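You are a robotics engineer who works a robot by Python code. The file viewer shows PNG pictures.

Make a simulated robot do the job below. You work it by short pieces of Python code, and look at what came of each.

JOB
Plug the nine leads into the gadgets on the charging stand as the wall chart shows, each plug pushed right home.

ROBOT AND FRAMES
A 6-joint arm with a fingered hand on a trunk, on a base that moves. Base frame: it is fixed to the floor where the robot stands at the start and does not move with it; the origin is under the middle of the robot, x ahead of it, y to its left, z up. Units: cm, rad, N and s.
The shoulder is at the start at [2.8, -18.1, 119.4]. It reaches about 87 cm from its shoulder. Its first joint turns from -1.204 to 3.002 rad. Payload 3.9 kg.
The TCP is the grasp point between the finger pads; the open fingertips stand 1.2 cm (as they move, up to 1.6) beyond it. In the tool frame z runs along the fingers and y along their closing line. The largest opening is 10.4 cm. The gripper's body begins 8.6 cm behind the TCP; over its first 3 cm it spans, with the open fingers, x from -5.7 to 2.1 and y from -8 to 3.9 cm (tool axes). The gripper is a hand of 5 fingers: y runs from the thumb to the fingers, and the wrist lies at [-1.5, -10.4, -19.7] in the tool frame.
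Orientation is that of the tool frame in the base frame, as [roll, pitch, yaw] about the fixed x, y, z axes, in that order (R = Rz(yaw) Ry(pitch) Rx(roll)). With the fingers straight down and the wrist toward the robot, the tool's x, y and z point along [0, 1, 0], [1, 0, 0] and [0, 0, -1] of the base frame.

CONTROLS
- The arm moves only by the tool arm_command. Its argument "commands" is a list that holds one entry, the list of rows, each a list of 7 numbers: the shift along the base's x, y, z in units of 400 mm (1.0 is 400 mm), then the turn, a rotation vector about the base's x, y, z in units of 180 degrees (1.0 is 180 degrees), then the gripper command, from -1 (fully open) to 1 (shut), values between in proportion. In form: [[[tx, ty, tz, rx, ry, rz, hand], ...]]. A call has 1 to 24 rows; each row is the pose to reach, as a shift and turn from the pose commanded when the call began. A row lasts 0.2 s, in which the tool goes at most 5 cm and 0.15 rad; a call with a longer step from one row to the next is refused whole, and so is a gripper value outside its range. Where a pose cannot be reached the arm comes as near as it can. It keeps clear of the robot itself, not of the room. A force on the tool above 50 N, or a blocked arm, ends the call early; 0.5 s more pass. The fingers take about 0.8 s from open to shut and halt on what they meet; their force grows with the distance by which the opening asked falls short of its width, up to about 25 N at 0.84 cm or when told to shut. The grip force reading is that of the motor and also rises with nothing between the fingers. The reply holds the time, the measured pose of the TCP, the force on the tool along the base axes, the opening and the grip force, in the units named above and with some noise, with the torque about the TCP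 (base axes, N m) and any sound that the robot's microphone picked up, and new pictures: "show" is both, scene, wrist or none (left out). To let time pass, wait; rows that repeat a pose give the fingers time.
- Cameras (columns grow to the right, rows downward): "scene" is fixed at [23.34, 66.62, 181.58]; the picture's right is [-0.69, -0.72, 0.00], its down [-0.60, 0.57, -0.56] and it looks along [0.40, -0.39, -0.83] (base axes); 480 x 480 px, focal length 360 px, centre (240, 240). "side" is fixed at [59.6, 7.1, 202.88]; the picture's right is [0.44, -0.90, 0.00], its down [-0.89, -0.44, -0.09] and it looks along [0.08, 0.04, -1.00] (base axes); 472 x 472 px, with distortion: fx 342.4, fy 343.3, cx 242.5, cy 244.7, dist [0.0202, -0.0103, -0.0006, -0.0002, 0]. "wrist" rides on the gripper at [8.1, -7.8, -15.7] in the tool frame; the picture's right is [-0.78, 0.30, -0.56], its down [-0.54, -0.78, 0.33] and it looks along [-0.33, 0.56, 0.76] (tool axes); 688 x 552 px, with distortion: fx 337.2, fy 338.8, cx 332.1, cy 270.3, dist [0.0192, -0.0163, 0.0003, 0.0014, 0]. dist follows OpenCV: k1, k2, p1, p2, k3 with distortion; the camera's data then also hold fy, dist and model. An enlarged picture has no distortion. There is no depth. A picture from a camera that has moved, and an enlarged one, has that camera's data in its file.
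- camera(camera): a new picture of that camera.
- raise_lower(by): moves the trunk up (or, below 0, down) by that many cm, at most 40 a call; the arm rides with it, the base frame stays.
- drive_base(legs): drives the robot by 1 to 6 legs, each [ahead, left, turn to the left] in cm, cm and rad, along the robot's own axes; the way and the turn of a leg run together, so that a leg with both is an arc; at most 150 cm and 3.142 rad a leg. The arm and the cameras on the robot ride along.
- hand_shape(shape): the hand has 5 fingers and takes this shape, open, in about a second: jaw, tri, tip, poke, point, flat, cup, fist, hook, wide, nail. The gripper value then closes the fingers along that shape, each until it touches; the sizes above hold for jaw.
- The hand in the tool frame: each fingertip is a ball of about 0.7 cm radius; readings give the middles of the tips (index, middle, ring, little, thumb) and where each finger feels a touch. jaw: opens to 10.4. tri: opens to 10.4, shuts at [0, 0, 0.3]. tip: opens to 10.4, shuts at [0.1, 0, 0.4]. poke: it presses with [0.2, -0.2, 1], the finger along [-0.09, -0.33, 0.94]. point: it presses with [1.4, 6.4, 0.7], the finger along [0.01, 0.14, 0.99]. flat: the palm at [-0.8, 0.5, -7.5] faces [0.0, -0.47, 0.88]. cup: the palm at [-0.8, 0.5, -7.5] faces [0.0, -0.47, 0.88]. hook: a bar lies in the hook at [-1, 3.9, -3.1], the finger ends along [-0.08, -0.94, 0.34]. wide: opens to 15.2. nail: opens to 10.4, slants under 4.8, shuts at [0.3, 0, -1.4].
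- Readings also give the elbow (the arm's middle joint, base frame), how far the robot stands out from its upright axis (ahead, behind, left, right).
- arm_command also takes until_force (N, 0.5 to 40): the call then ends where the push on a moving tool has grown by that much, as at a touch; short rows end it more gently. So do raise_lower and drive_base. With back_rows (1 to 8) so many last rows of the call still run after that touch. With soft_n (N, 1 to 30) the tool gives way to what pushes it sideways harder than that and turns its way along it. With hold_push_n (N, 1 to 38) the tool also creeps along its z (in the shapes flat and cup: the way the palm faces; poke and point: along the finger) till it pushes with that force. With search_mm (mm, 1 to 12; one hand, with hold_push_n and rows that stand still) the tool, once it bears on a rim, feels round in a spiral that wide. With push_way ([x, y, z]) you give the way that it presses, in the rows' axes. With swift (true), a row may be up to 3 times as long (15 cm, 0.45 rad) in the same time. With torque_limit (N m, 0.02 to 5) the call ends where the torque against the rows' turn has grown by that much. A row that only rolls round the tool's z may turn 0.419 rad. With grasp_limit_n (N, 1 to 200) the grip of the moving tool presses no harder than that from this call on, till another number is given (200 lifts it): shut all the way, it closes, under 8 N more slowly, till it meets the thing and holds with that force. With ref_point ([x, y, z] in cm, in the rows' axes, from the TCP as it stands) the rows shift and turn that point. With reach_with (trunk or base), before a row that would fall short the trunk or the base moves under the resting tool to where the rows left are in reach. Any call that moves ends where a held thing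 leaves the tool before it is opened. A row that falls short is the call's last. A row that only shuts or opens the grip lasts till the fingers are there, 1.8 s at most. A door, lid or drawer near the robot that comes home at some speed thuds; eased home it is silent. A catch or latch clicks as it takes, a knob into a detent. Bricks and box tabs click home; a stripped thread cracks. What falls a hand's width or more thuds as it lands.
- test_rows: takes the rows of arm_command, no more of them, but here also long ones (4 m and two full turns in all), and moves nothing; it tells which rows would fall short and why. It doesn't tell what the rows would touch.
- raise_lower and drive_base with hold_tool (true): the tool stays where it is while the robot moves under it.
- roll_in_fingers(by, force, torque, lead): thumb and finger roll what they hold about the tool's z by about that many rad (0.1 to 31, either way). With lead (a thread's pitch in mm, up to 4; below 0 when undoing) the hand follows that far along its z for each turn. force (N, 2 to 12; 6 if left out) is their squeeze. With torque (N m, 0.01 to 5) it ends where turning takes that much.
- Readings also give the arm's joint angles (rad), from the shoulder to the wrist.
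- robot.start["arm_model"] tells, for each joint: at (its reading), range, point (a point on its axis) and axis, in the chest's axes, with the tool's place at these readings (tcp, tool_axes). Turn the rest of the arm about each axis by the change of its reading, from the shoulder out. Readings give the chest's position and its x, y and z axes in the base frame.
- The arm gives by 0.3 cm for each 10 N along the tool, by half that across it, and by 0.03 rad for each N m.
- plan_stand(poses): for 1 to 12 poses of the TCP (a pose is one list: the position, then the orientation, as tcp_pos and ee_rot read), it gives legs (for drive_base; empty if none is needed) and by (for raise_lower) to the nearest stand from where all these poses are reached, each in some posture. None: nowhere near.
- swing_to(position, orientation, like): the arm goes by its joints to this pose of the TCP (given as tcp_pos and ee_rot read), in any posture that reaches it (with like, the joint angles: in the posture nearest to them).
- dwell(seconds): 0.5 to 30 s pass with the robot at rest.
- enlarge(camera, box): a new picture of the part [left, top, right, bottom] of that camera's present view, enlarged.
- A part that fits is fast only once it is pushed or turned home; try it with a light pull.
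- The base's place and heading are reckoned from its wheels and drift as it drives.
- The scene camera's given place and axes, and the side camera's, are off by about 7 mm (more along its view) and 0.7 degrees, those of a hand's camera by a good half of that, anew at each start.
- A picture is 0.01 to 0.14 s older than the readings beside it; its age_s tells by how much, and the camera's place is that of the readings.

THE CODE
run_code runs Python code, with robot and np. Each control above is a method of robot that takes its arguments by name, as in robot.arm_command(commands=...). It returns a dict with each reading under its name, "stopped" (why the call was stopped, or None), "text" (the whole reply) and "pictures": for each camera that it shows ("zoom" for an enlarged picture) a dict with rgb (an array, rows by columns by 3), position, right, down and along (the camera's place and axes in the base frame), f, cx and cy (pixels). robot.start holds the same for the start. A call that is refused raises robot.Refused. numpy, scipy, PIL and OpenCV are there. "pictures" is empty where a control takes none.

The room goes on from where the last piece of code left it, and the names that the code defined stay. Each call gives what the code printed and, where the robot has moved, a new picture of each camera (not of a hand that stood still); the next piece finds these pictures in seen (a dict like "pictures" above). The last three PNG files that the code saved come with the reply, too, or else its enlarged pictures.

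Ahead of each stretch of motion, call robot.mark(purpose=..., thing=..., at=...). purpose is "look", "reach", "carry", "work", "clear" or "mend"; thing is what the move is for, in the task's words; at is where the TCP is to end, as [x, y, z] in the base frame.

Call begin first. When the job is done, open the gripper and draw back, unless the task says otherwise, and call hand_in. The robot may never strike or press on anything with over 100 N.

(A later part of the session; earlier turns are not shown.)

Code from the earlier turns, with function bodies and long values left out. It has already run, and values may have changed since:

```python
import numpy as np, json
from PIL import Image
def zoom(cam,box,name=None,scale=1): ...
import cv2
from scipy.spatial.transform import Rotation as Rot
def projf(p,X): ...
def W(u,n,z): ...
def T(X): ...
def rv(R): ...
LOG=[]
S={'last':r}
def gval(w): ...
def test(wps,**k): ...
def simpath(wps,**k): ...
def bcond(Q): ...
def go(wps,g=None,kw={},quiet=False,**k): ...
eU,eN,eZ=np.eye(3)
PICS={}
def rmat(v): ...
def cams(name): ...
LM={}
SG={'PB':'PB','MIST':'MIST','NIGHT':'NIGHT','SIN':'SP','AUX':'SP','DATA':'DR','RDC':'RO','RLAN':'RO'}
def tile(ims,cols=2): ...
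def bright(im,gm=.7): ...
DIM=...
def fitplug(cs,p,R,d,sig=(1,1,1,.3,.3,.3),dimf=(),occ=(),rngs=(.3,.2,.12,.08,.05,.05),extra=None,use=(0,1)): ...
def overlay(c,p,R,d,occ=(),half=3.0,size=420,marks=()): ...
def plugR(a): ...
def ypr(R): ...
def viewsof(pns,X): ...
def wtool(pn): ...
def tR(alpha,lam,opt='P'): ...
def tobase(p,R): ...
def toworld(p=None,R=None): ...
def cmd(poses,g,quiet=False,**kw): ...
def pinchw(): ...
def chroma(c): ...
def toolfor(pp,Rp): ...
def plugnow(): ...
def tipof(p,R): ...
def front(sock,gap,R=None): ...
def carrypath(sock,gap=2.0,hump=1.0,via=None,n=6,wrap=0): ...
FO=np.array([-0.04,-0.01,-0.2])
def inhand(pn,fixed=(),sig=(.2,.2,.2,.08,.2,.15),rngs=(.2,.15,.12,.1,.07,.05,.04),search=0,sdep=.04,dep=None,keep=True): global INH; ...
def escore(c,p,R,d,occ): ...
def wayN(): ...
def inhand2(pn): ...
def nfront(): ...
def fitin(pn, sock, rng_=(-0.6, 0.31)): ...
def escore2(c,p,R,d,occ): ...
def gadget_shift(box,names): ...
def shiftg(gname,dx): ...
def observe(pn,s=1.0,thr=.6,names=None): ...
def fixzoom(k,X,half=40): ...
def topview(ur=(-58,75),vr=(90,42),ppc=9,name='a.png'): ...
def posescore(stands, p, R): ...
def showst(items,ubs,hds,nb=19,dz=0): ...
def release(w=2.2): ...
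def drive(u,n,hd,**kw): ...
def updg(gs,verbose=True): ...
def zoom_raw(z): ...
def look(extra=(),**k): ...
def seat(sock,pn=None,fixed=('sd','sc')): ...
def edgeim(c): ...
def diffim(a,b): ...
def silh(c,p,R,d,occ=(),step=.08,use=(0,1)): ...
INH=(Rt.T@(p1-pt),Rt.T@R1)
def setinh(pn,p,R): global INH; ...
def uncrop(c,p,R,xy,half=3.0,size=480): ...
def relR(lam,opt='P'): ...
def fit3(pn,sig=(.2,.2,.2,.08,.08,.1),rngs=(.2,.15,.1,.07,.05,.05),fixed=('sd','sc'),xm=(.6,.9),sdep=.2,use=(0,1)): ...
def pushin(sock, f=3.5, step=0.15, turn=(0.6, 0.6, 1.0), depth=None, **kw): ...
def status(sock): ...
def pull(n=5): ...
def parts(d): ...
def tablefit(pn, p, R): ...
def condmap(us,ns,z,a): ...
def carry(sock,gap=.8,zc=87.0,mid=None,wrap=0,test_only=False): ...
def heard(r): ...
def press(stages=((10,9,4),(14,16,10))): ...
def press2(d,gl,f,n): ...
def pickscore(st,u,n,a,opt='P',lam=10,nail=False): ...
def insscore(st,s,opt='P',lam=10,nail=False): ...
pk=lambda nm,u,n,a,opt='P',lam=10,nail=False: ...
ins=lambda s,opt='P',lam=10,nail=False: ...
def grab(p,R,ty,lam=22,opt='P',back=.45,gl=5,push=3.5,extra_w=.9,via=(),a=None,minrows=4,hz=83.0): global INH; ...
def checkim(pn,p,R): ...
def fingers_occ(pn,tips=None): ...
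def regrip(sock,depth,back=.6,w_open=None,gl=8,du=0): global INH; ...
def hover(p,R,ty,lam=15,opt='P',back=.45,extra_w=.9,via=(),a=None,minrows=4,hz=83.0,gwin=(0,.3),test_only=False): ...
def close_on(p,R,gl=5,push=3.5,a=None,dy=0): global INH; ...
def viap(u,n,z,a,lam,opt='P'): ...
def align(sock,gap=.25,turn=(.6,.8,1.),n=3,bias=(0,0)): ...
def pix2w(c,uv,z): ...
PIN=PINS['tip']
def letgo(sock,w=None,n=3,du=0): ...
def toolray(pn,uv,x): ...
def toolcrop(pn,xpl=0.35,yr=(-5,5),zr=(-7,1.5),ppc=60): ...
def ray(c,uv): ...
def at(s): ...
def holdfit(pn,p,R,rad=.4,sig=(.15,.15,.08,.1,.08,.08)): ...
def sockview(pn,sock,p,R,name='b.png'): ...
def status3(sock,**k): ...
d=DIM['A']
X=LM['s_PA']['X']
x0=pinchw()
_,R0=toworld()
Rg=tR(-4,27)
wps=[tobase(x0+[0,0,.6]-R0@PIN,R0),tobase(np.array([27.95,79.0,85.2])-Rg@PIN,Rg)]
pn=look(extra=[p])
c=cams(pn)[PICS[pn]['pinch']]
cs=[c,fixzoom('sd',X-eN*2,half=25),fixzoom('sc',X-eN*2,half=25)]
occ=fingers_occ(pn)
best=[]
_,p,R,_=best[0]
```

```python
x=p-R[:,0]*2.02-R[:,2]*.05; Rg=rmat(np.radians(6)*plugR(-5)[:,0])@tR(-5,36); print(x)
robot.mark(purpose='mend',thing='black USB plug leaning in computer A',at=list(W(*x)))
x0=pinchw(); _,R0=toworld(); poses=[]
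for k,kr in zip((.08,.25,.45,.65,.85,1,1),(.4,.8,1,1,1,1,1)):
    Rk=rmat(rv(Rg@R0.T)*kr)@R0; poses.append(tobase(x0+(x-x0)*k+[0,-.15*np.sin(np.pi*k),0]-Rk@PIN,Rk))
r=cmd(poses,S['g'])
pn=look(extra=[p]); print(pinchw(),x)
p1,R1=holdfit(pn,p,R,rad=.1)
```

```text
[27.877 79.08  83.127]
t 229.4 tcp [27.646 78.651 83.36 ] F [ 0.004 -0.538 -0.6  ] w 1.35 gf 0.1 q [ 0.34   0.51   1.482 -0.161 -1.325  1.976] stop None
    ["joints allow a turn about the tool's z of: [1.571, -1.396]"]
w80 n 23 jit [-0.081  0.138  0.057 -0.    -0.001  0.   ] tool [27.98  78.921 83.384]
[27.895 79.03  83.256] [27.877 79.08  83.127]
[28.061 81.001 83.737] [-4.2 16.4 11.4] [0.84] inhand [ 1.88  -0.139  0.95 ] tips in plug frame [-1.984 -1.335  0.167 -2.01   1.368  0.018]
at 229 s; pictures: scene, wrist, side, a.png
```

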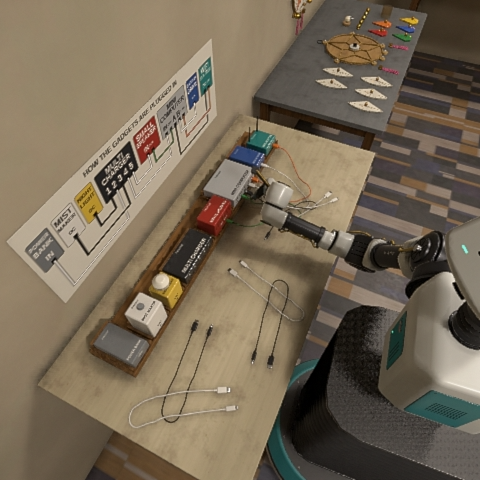

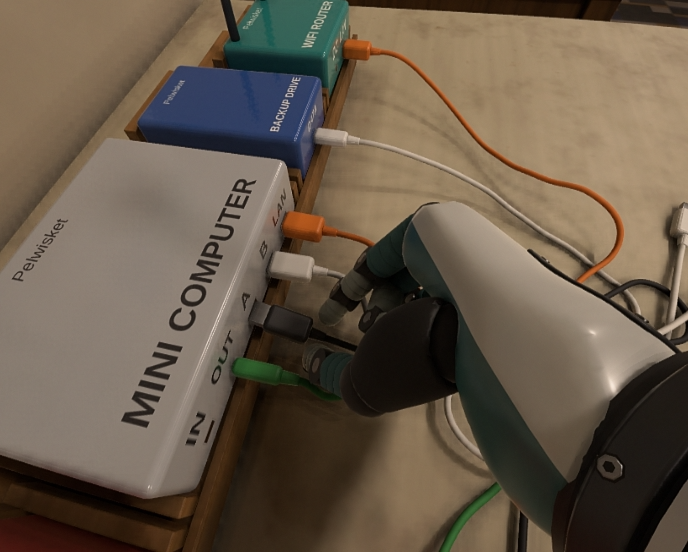

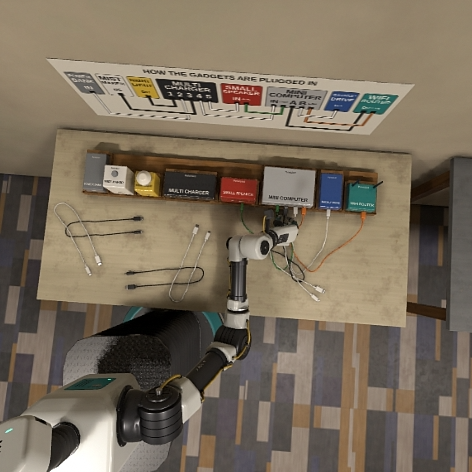

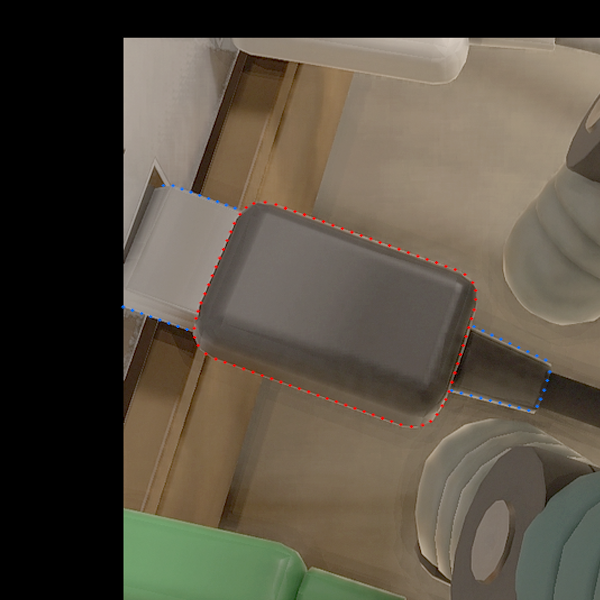

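```python
pw_,Rw=toworld()
r=cmd([tobase(pw_+[0,.02,-.16],Rw)]*3,[S['g'],1.0,1.0],grasp_limit_n=5); print(r['fingertips'])
pn=look(extra=[p1+R1[:,0]*.6]); cs=viewsof([pn],p1+R1[:,0]*.6)+[fixzoom('sd',p1,half=25),fixzoom('sc',p1,half=25)]; occ=fingers_occ(pn)
p,R,_,inf=fitplug(cs,p1,R1,d,sig=(.2,.2,.2,.15,.15,.15),occ=occ,rngs=(.2,.15,.1,.08,.05),use=(0,1,2)); setinh(pn,p,R)
def tipsin(pn,p,R):
    pt,Rt=wtool(pn); tips=np.array(S['last']['fingertips'])[[0,4]]+FO; return ((pt+tips@Rt.T-p)@R).ravel()
print(p,ypr(R),inf['inl'],'tip-socket',tipof(p,R)-X,'tips',tipsin(pn,p,R))
Image.fromarray(tile([bright(overlay(k,p,R,d,size=520,half=3.2)) for k in cs],3)).save('a.png')
```

```text
t 231.0 tcp [27.626 78.766 83.21 ] F [ 1.402 -1.084  0.1  ] w 0.0 gf 3.0 q [ 0.342  0.506  1.473 -0.164 -1.318  1.977] stop None
    ['mean force: [-0.98, -1.18, -0.05]', 'touch: [[0.35, 0.12, 0.6], -, -, -, [0.07, -0.5, 0.53]]', "joints allow a turn about the tool's z of: [1.571, -1.396]"]
[[0.17, 0.51, 0.59], [-0.91, -0.34, -5.17], [-2.56, -0.65, -6.04], [-3.61, -0.62, -6.56], [0.01, -1.14, 0.41]]
w81 n 21 jit [-0.049  0.197  0.05  -0.     0.    -0.   ] tool [28.005 78.991 83.189]
[28.004 81.077 83.554] [-6.9 19.4 11.2] [0.72, 0.38, 0.54] tip-socket [-0.031  0.096  0.036] tips [-1.84  -0.709  0.094 -2.038  0.947  0.076]
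at 232 s; pictures: scene, wrist, side, a.png
```

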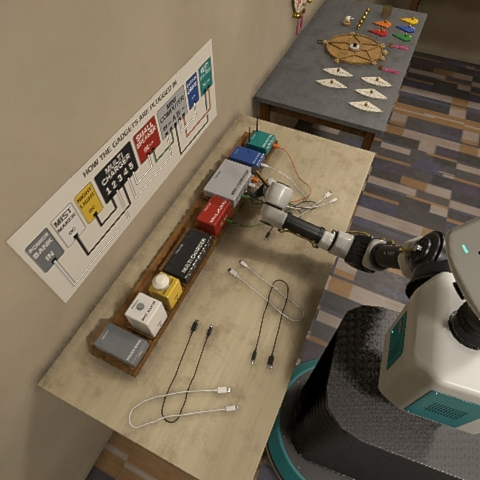

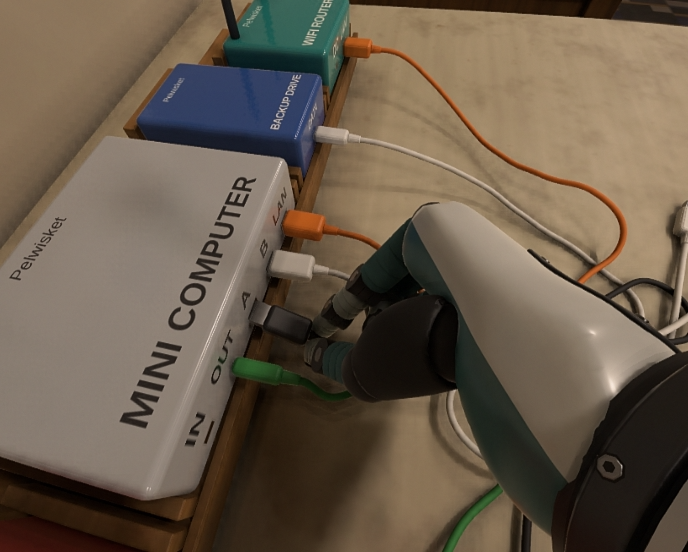

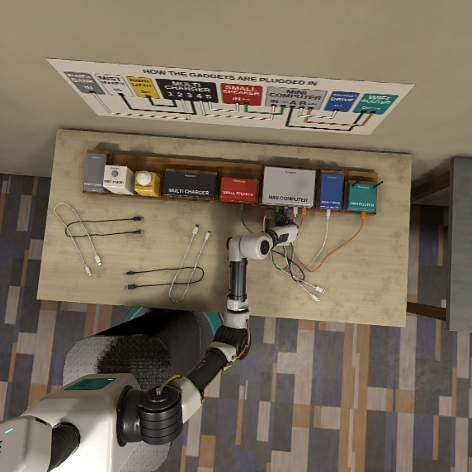

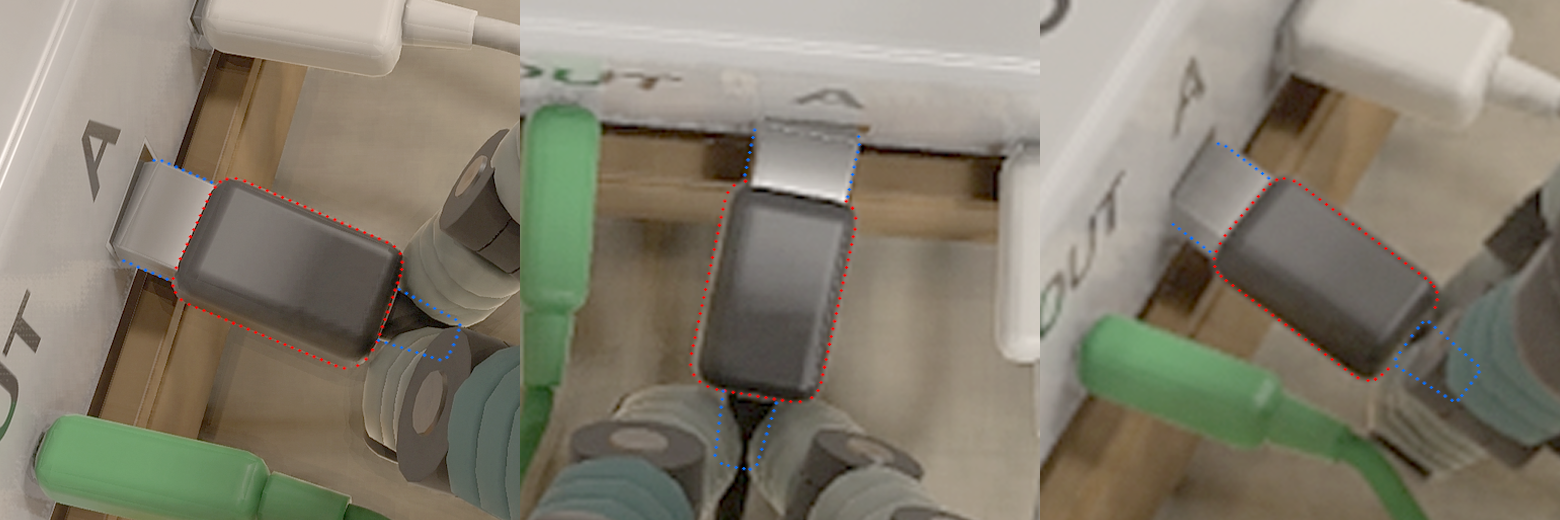

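```python
p,R=plugnow(); t0=tipof(p,R); Lt=d['L']/2+d['ml']; w=rv(R.T@plugR(0)); poses=[]
for k in (.1,.25,.42,.6,.77,.9,1,1):
    Rk=R@rmat(w*k); tk=t0+np.array([.03,.1,-.02])*k; poses.append(tobase(*toolfor(tk-Rk[:,0]*Lt,Rk)))
print(test([poses[3],poses[-1]]))
r=cmd(poses,1.0,until_force=6); print(r['fingertips'])
def refit(sock,p,R,sig=(.2,.2,.2,.15,.15,.15)):
    d=DIM[S['ty']]; pn=look(extra=[p+R[:,0]*.6]); cs=viewsof([pn],p+R[:,0]*.6)+[fixzoom('sd',p,half=25),fixzoom('sc',p,half=25)]; occ=fingers_occ(pn)
    p,R,_,inf=fitplug(cs,p,R,d,sig=sig,occ=occ,rngs=(.25,.2,.15,.1,.08,.05),use=(0,1,2)); setinh(pn,p,R)
    print(p,ypr(R),inf['inl'],'tip-socket',tipof(p,R)-LM['s_'+sock]['X'],'tips',tipsin(pn,p,R))
    Image.fromarray(tile([bright(overlay(k,p,R,d,size=480,half=3.2)) for k in cs],3)).save('a.png'); return p,R
p,R=refit('PA',*plugnow())
```

```text
every row is in reach
fingertips at the last pose, as now bent (base frame): [[84.1, 2.1, 84.2], [81.1, 2.4, 89.3], [79.4, 1.9, 89.5], [78.2, 1.6, 89.8], [83.3, 3.4, 84.1]]
t 233.8 tcp [28.085 78.705 84.42 ] F [-0.255 -0.652 -0.6  ] w 0.0 gf 2.8 q [ 0.55   0.424  1.288 -0.342 -1.499  1.581] stop None
    ['touch: [[0.23, 0.09, 0.66], -, -, -, [0.05, -0.52, 0.57]]', "joints allow a turn about the tool's z of: [1.222, -2.967]"]
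[[0.17, 0.51, 0.59], [-0.91, -0.43, -5.28], [-2.5, -0.64, -5.98], [-3.61, -0.62, -6.56], [0.05, -0.96, 0.4]]
w82 n 9 jit [ 0.073 -0.027  0.113 -0.    -0.001  0.001] tool [28.553 78.911 84.497]
[28.203 80.93  84.097] [ 7.5  0.9 17.7] [0.81, 0.43, 0.19] tip-socket [-0.372  0.071 -0.119] tips [-1.883 -0.564  0.324 -1.853  0.86  -0.104]
at 234 s; pictures: scene, wrist, side, a.png
```

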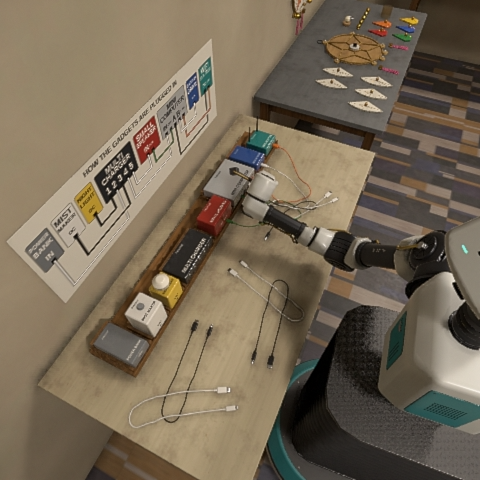

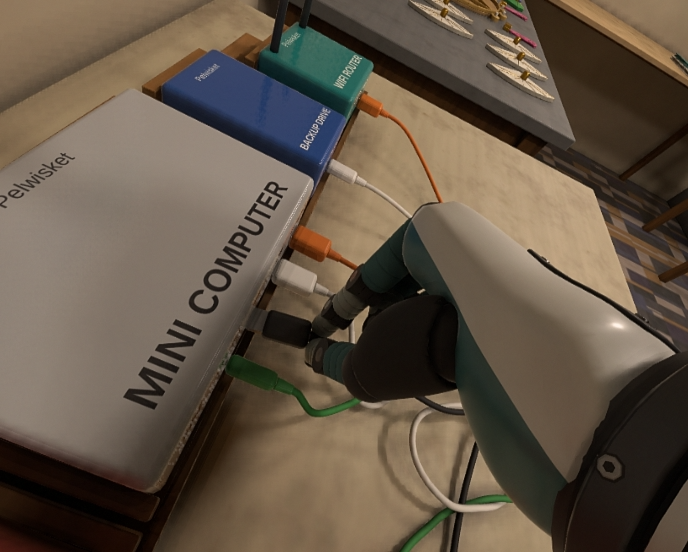

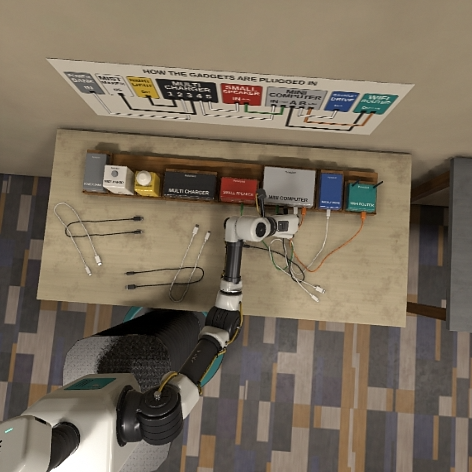

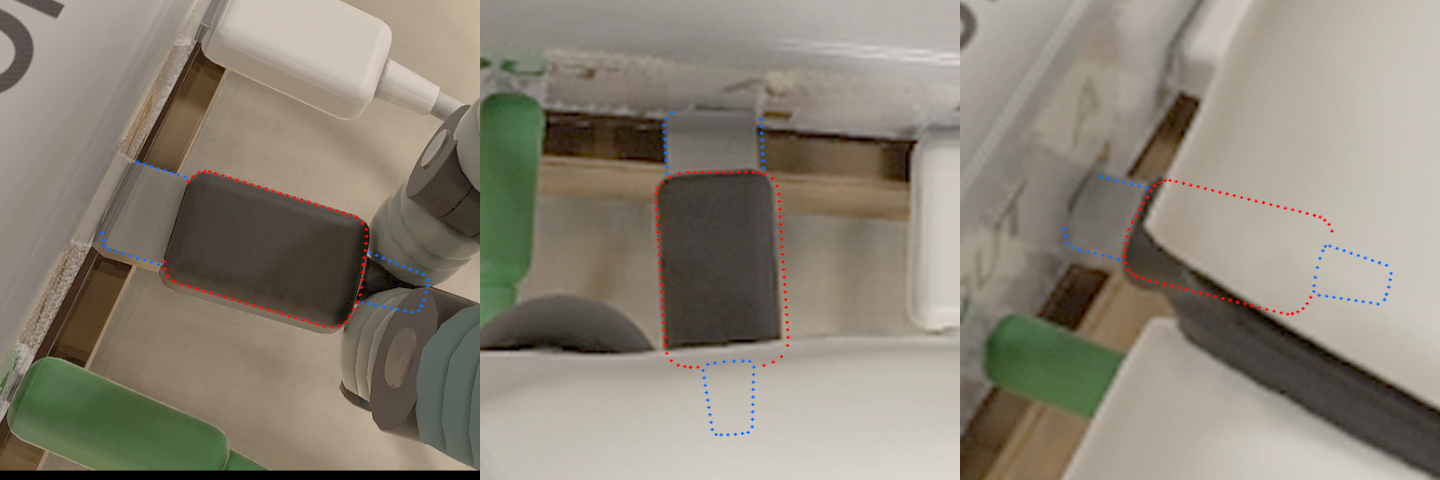

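```python
robot.mark(purpose='mend',thing='black USB plug, to the free table left of the green plug',at=list(W(20.2,74.8,81.5)))
x0=pinchw(); _,R0=toworld()
wps=[tobase(x0+[-.2,-1.0,.9]-R0@PIN,R0),viap(26.2,76.3,87.2,6,22),viap(21.2,75.0,85.6,12,20),viap(20.2,74.8,82.6,12,18)]
Q=simpath(wps,vmax=2.0); print(bcond(Q).max())
r=go(wps,1.0,vmax=2.0); print(r['fingertips'])
pn=look(extra=[[19.8,76.8,82]])
Image.fromarray(tile([bright(cv2.resize(zoom('wrist',[180,240,400,420])['rgb'],(600,490)))]+[cv2.resize(fixzoom(k,[20,76,82],half=25)['rgb'],(490,490)) for k in ('sd','sc')],3)).save('a.png')
```

```text
rows 8 err 0.0000 margin 0.42 min|j6| 1.48 maxstep 0.17 end [ 0.313  0.377  1.652 -0.233 -1.535  1.505]
-0.359504746087791
t 235.9 tcp [19.735 74.419 82.95 ] F [-1.288  0.825 -0.8  ] w 0.0 gf 3.1 q [ 0.311  0.374  1.677 -0.239 -1.555  1.497] stop None
    ['touch: [[0.2, 0.04, 0.62], -, -, -, [0.11, -0.55, 0.62]]', "joints allow a turn about the tool's z of: [0.873, -3.491]"]
[[0.17, 0.51, 0.59], [-0.91, -0.43, -5.28], [-2.5, -0.64, -5.98], [-3.61, -0.62, -6.56], [0.05, -0.96, 0.4]]
w83 n 18 jit [-0.117  0.016 -0.07   0.     0.    -0.001] tool [20.114 74.704 82.927]
at 236 s; pictures: scene, wrist, side, a.png
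```

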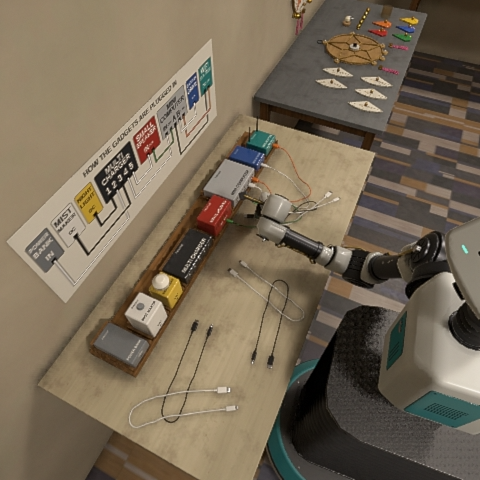

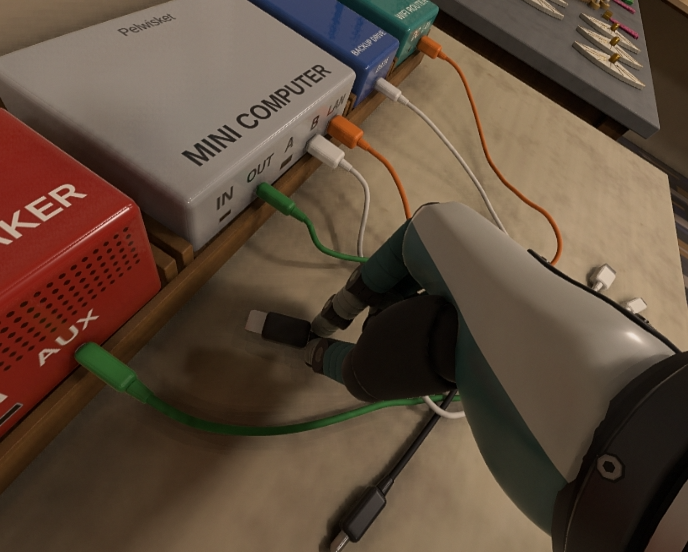

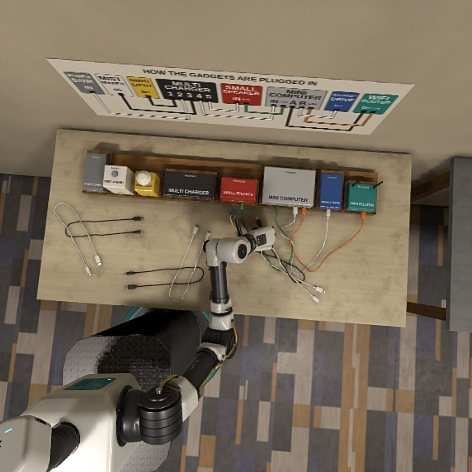

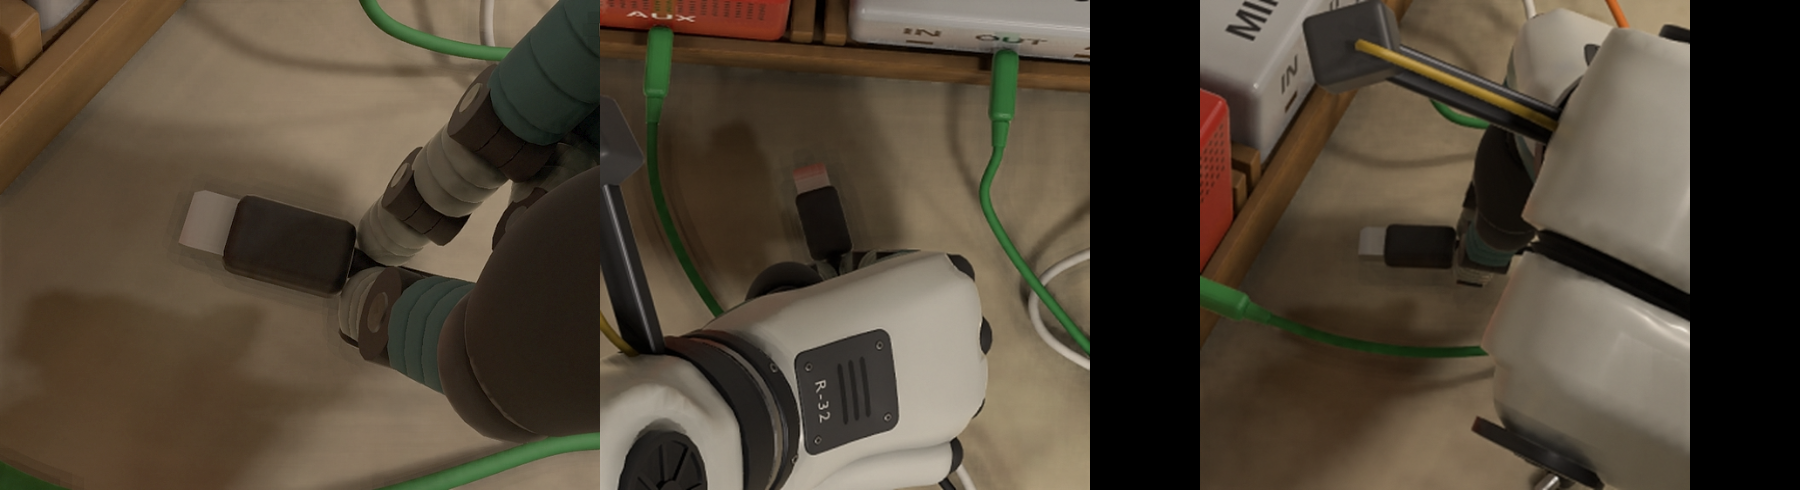

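```python
print(INH[0],ypr(plugnow()[1]))
p,R=refit('PA',*plugnow()); print(INH[0]); pt,Rt=toworld()
print('tool when level',np.degrees(Rot.from_matrix(tR(0,0).T@toolfor(p,plugR(0))[1]).as_euler('xyz')))
```

```text
[ 1.831 -0.387  0.926] [19.7  3.2 22.1]
w84 n 18 jit [-0.117  0.016 -0.07   0.     0.    -0.001] tool [20.114 74.704 82.927]
[19.202 76.578 82.552] [18.7 -3.7  3.5] [0.78, 0.57, 0.81] tip-socket [-9.792 -4.383 -1.842] tips [-1.881 -0.792 -0.027 -1.894  0.695  0.023]
[ 1.808 -0.499  0.984]
tool when level [-3.401 22.083  5.309]
at 236 s; pictures: a.png
```

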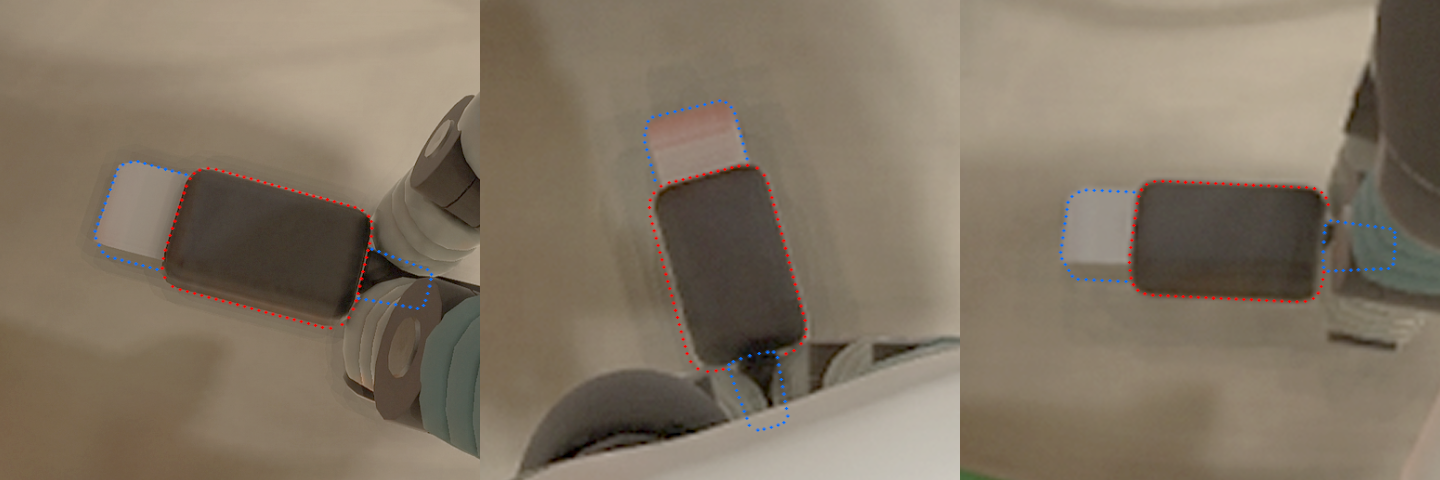

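```python
S['tabpic']=S['pic']
robot.mark(purpose='mend',thing='black lead 3, USB plug to computer A',at=list(W(28.4,78.5,84.5)))
p,R=plugnow(); pe=front('PA',.45)+[0,0,.1]
pts=[(p+[.6,0,2.3],plugR(14)@rmat(rv(plugR(18.7).T@R)*.5)),(np.array([24.5,77.8,86.6]),plugR(6)),(np.array([28.1,79.0,85.2]),plugR(0)),(pe,plugR(0))]
wps=[tobase(*toolfor(a,b)) for a,b in pts]
Q=simpath(wps,vmax=2.0); print(bcond(Q).max())
go(wps,1.0,vmax=2.0)
updg(['PC']); I0=(INH[0].copy(),INH[1].copy())
pn=look(extra=[pe+eN*.8]); p,R=plugnow(); print('by hand pose',p,ypr(R),tipof(p,R)-X)
cs=viewsof([pn],pe+eN*.8)+[fixzoom('sd',p,half=25),fixzoom('sc',p,half=25)]
Image.fromarray(tile([diffim(S['tabpic'],pn)]+[bright(overlay(k,p,R,d,size=440,half=3)) for k in cs],4)).save('a.png')
```

```text
rows 8 err 0.0000 margin 0.39 min|j6| 1.50 maxstep 0.09 end [ 0.514  0.429  1.318 -0.34  -1.498  1.742]
-0.38050307077415635
t 238.0 tcp [28.239 78.302 84.41 ] F [ 0.579 -0.441  0.4  ] w 0.0 gf 2.8 q [ 0.508  0.424  1.333 -0.351 -1.508  1.745] stop None
    ['touch: [[0.16, 0.07, 0.63], -, -, -, [0.01, -0.45, 0.58]]', "joints allow a turn about the tool's z of: [1.571, -3.491]"]
PC shift [-0.064  0.013] turn -0.64 deg 4
w85 n 9 jit [-0.049  0.182  0.09   0.001  0.001  0.001] tool [28.588 78.4   84.425]
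by hand pose [28.351 80.489 84.169] [-0.3  0.1 -0.2] [ 0.075 -0.351 -0.08 ]
at 238 s; pictures: scene, wrist, side, a.png
```

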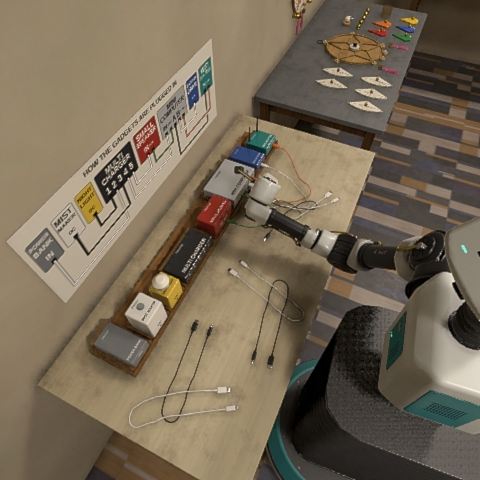

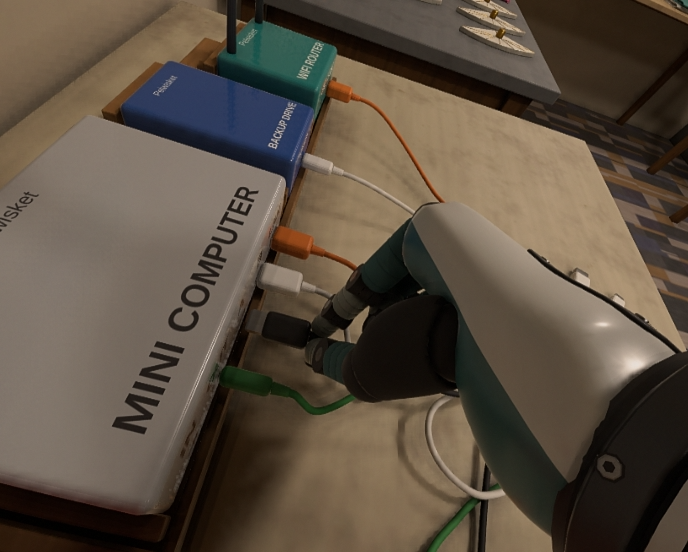

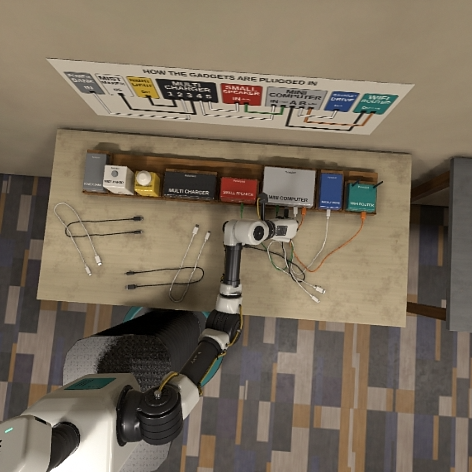

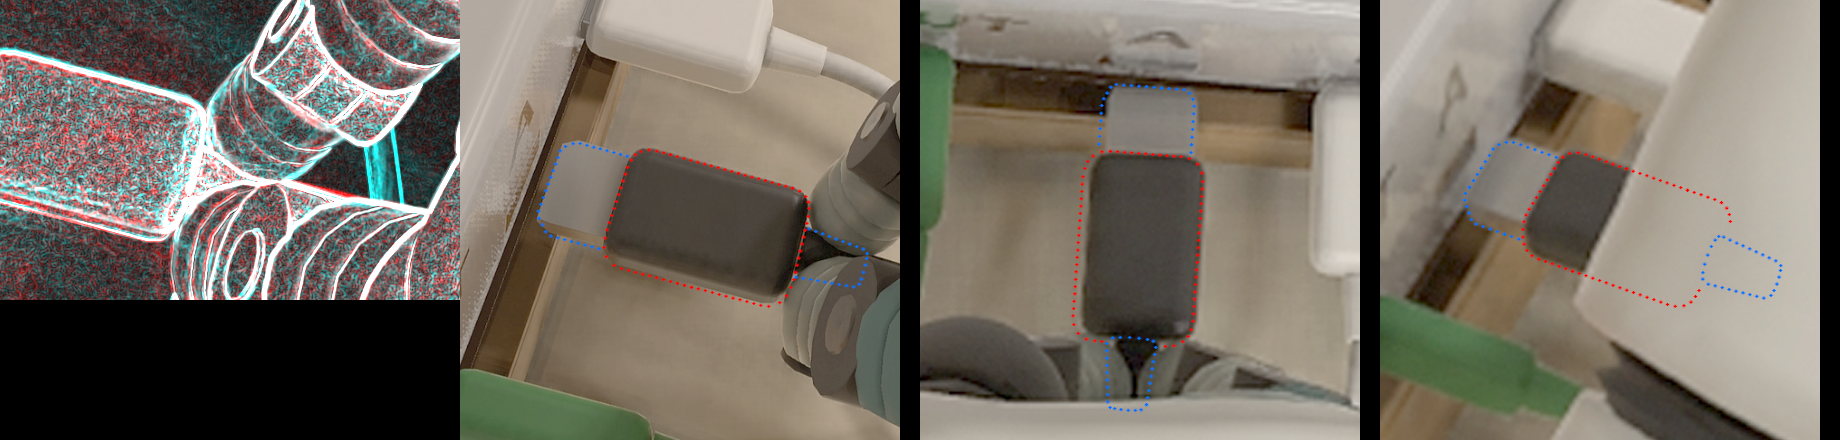

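```python
robot.mark(purpose='work',thing='black USB plug into computer A',at=list(W(28.4,79.7,84.5)))
pushin('PA',f=5,depth=.55,turn=(0,0,0),step=.13); print(S['last']['fingertips'])
p,R=refit('PA',*plugnow(),sig=(.2,.15,.15,.06,.1,.1))
```

```text
t 240.6 tcp [28.247 78.954 84.75 ] F [ 0.497 -3.951  0.1  ] w 0.0 gf 5.5 q [ 0.541  0.417  1.292 -0.363 -1.496  1.74 ] stop stopped in row 7: the force on the tool changed by as much as was asked; the commanded pose now lies on the row's line, as far along as the tool got
    ['touch: [[0.25, 0.09, 0.61], -, -, -, [-0.11, -0.52, 0.61]]', "joints allow a turn about the tool's z of: [1.396, -3.316]", "stopped in row 7: the force on the tool changed by as much as was asked; the commanded pose now lies on the row's line, as far along as the tool got"]
tip-socket [0.088 0.3   0.256] home at 0.93
[[0.22, 0.48, 0.4], [-0.93, -0.29, -5.57], [-2.47, -0.5, -6.29], [-3.64, -0.54, -6.95], [-0.2, -0.84, 0.41]]
w86 n 9 jit [-0.139  0.083  0.048 -0.     0.001 -0.   ] tool [28.678 79.099 84.607]
[28.407 81.083 84.214] [3.1 1.9 2.6] [0.89, 0.45, 0.29] tip-socket [-0.     0.239  0.037] tips [-1.83  -0.655  0.395 -1.989  0.688  0.095]
at 241 s; pictures: scene, wrist, side, a.png
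```

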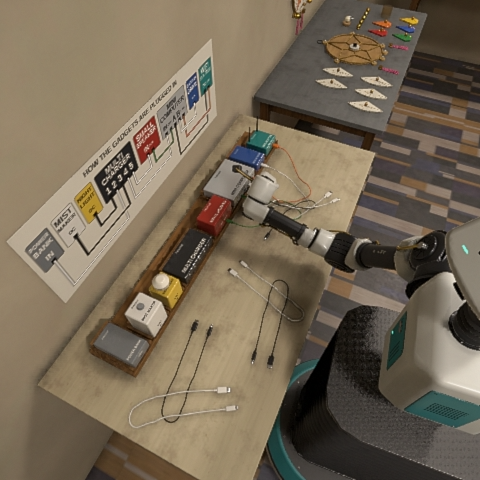

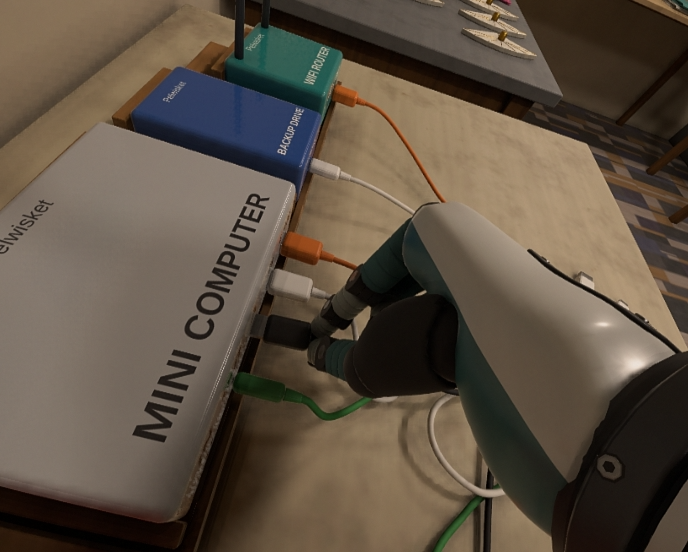

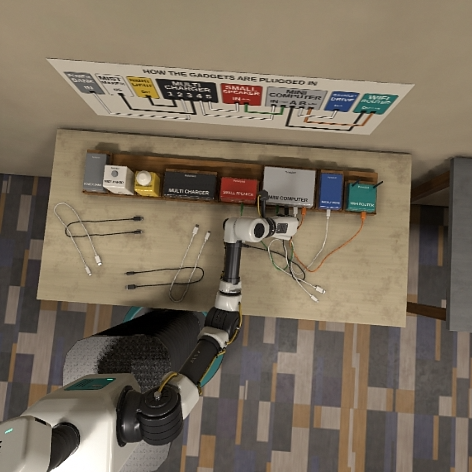

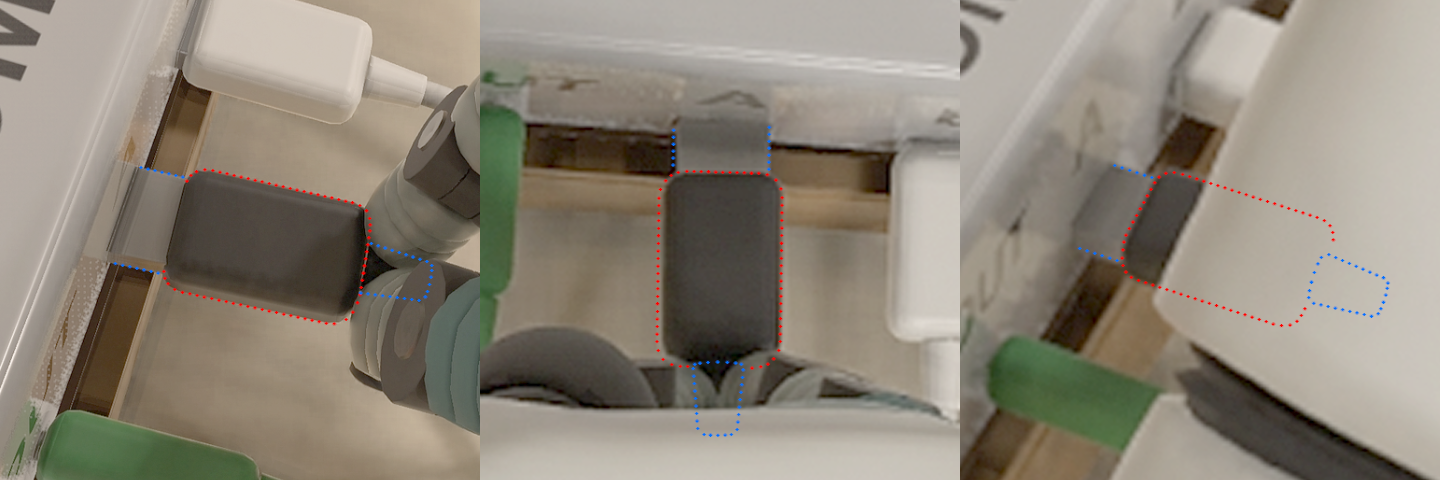

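```python
r=press2((-.24,-.2),5,8,6); print(r.get('touch'))
p,R=refit('PA',*plugnow(),sig=(.2,.15,.15,.06,.1,.1))
```

```text
t 242.1 tcp [28.017 78.915 84.52 ] F [ 2.176 -7.076  0.5  ] mean [ 1.145 -6.416  0.37 ] gf 5.0 tips [0.26, 0.5, 0.47] [-0.2, -0.84, 0.41] [] None
[[0.27, 0.31, 0.57], None, None, None, [-0.12, -0.56, 0.6]]
w87 n 9 jit [-0.034  0.197  0.091  0.     0.    -0.001] tool [28.524 79.162 84.513]
[28.363 81.121 84.134] [1.8 2.4 4.4] [0.93, 0.59, 0.32] tip-socket [ 0.009  0.278 -0.024] tips [-1.726 -0.613  0.364 -1.974  0.751  0.069]
at 242 s; pictures: scene, wrist, side, a.png
```

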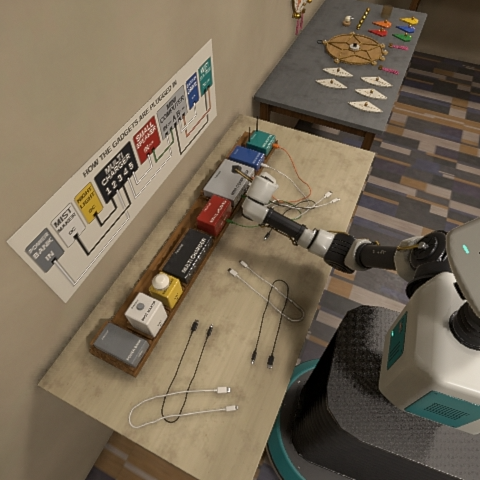

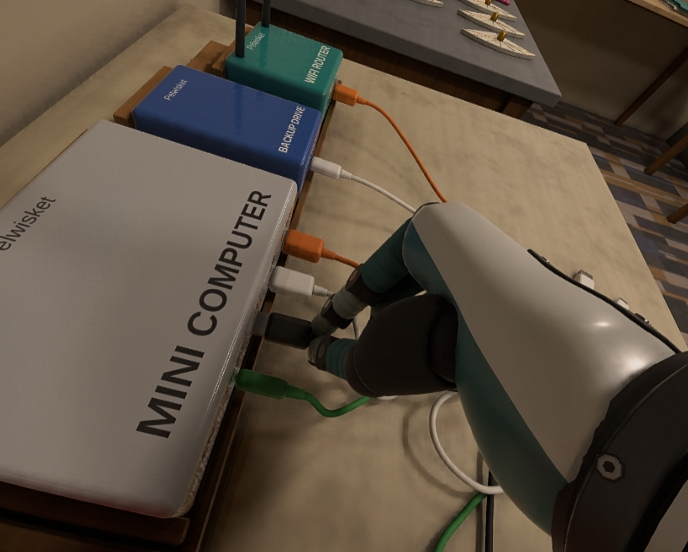

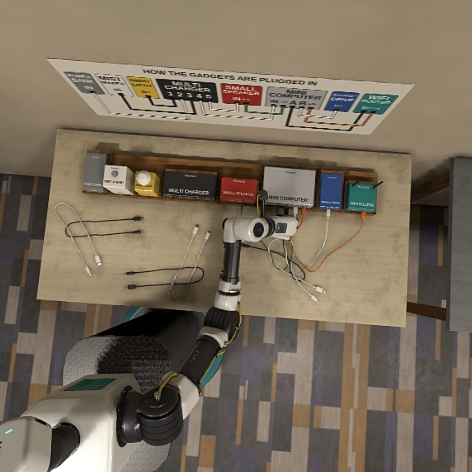

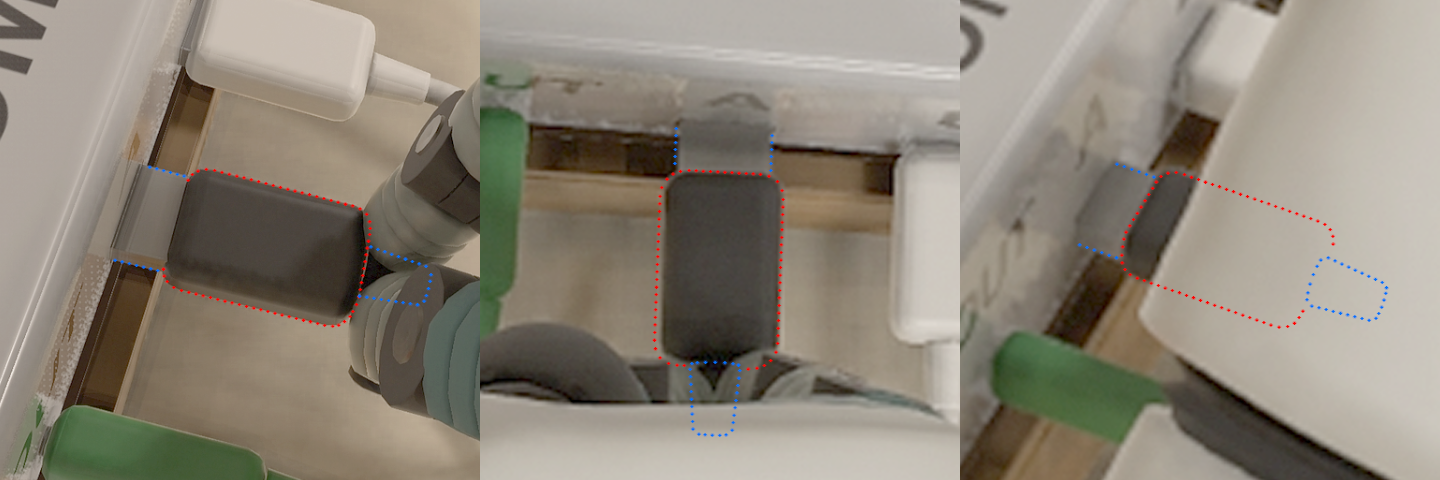

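```python
r=press2((-.08,-.03),7,12,6); print(r.get('touch'))
p,R=refit('PA',*plugnow(),sig=(.3,.15,.15,.06,.1,.1))
```

```text
t 243.4 tcp [28.075 79.117 84.61 ] F [  2.28  -10.659   0.2  ] mean [ 2.016 -9.933  0.27 ] gf 4.9 tips [0.21, 0.56, 0.53] [-0.26, -0.71, 0.36] [] None
[[0.36, 0.4, 0.79], None, None, None, [-0.02, -0.41, 0.61]]
w88 n 9 jit [-0.084  0.031  0.062  0.    -0.     0.001] tool [28.49  79.277 84.489]
[28.417 81.172 84.093] [3.1 2.3 5.3] [0.94, 0.43, 0.27] tip-socket [ 0.01   0.327 -0.07 ] tips [-1.711 -0.548  0.309 -1.98   0.773  0.099]
at 243 s; pictures: scene, wrist, side, a.png
```

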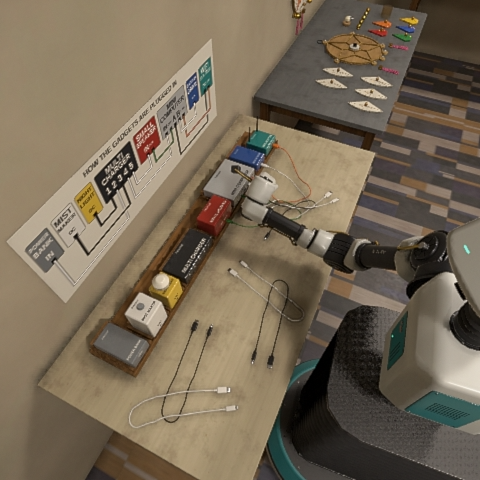

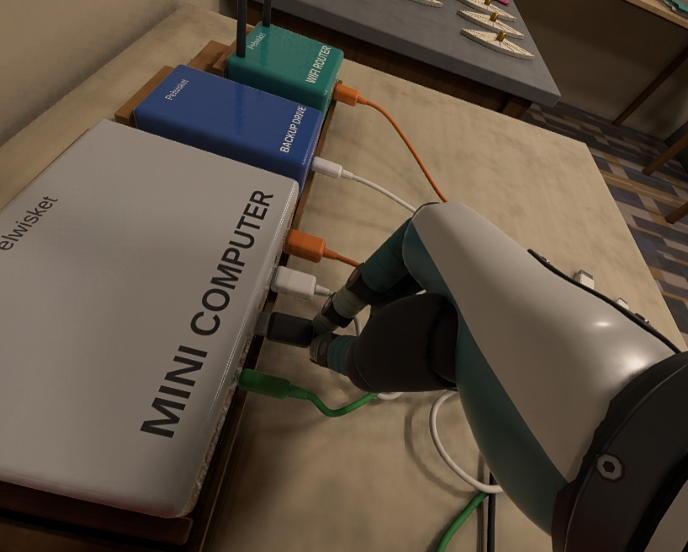

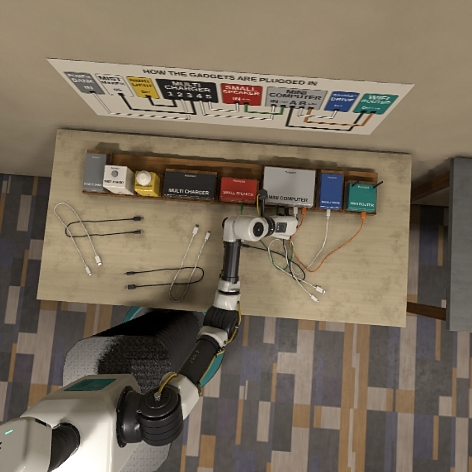

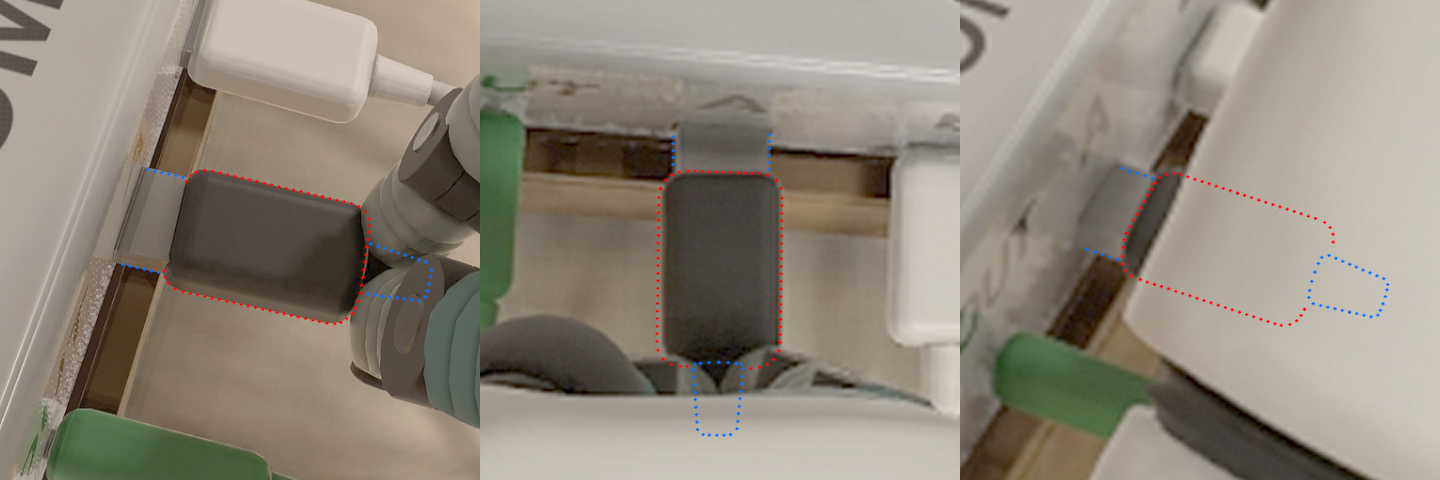

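```python
updg(['PC']); pn=S['pic']; c0=cams(pn)[0]; uv=projf(c0,X-eN*.3)[0]
a=zoom('wrist',[int(uv[0]-25),int(uv[1]-25),int(uv[0]+25),int(uv[1]+25)])
b=fixzoom('sc',X-eN*.3,half=9); c_=fixzoom('sd',X-eN*.3,half=8)
def st(im):
    im=cv2.resize(im,(560,560),interpolation=cv2.INTER_CUBIC).astype(float); lo,hi=np.percentile(im,[1,99.5]); return np.clip((im-lo)/(hi-lo)*255,0,255).astype(np.uint8)
Image.fromarray(tile([st(x['rgb']) for x in (a,b,c_)],3)).save('a.png')
for r_ in LOG:
    if 'clock' in r_ and 60<r_['clock']<112 and abs(T(r_['tcp_pos'])[0]-31.3)<1 and T(r_['tcp_pos'])[1]>79: print(r_['clock'],T(r_['tcp_pos']),T(r_['ft_force']),r_['finger_force'],heard(r_))
```

```text
PC shift [-0.063  0.017] turn -0.62 deg 4
61.4 [31.129 80.48  84.89 ] [ 1.354 -2.031  0.   ] 4.8 []
62.6 [31.025 80.928 84.61 ] [-0.089 -0.502  0.   ] 5.6 []
63.7 [30.878 80.277 84.73 ] [ 0.077 -0.352 -0.3  ] 0.0 []
64.9 [31.391 80.27  82.99 ] [ 0.988 -0.493 -0.4  ] 0.0 []
66.5 [31.408 80.231 82.96 ] [ 0.502 -0.089 -0.4  ] 5.5 []
68.2 [30.778 79.801 84.32 ] [-0.17   0.389  0.5  ] 18.1 []
69.1 [30.778 79.855 84.32 ] [ 0.316 -0.016  0.4  ] 6.7 []
71.5 [30.791 80.687 84.51 ] [ 0.897 -2.927 -0.3  ] 5.5 []
72.9 [30.949 80.98  84.52 ] [ 2.637 -6.719  0.   ] 10.0 []
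75.2 [30.995 81.649 84.37 ] [  0.35  -13.126   1.2  ] 15.1 ['heard: snap']
76.4 [30.885 81.23  84.59 ] [ 0.232  3.345 -1.4  ] 8.9 []
78.1 [30.803 81.047 84.47 ] [-0.72 -0.47 -0.3 ] 0.1 []
at 243 s; pictures: a.png
```

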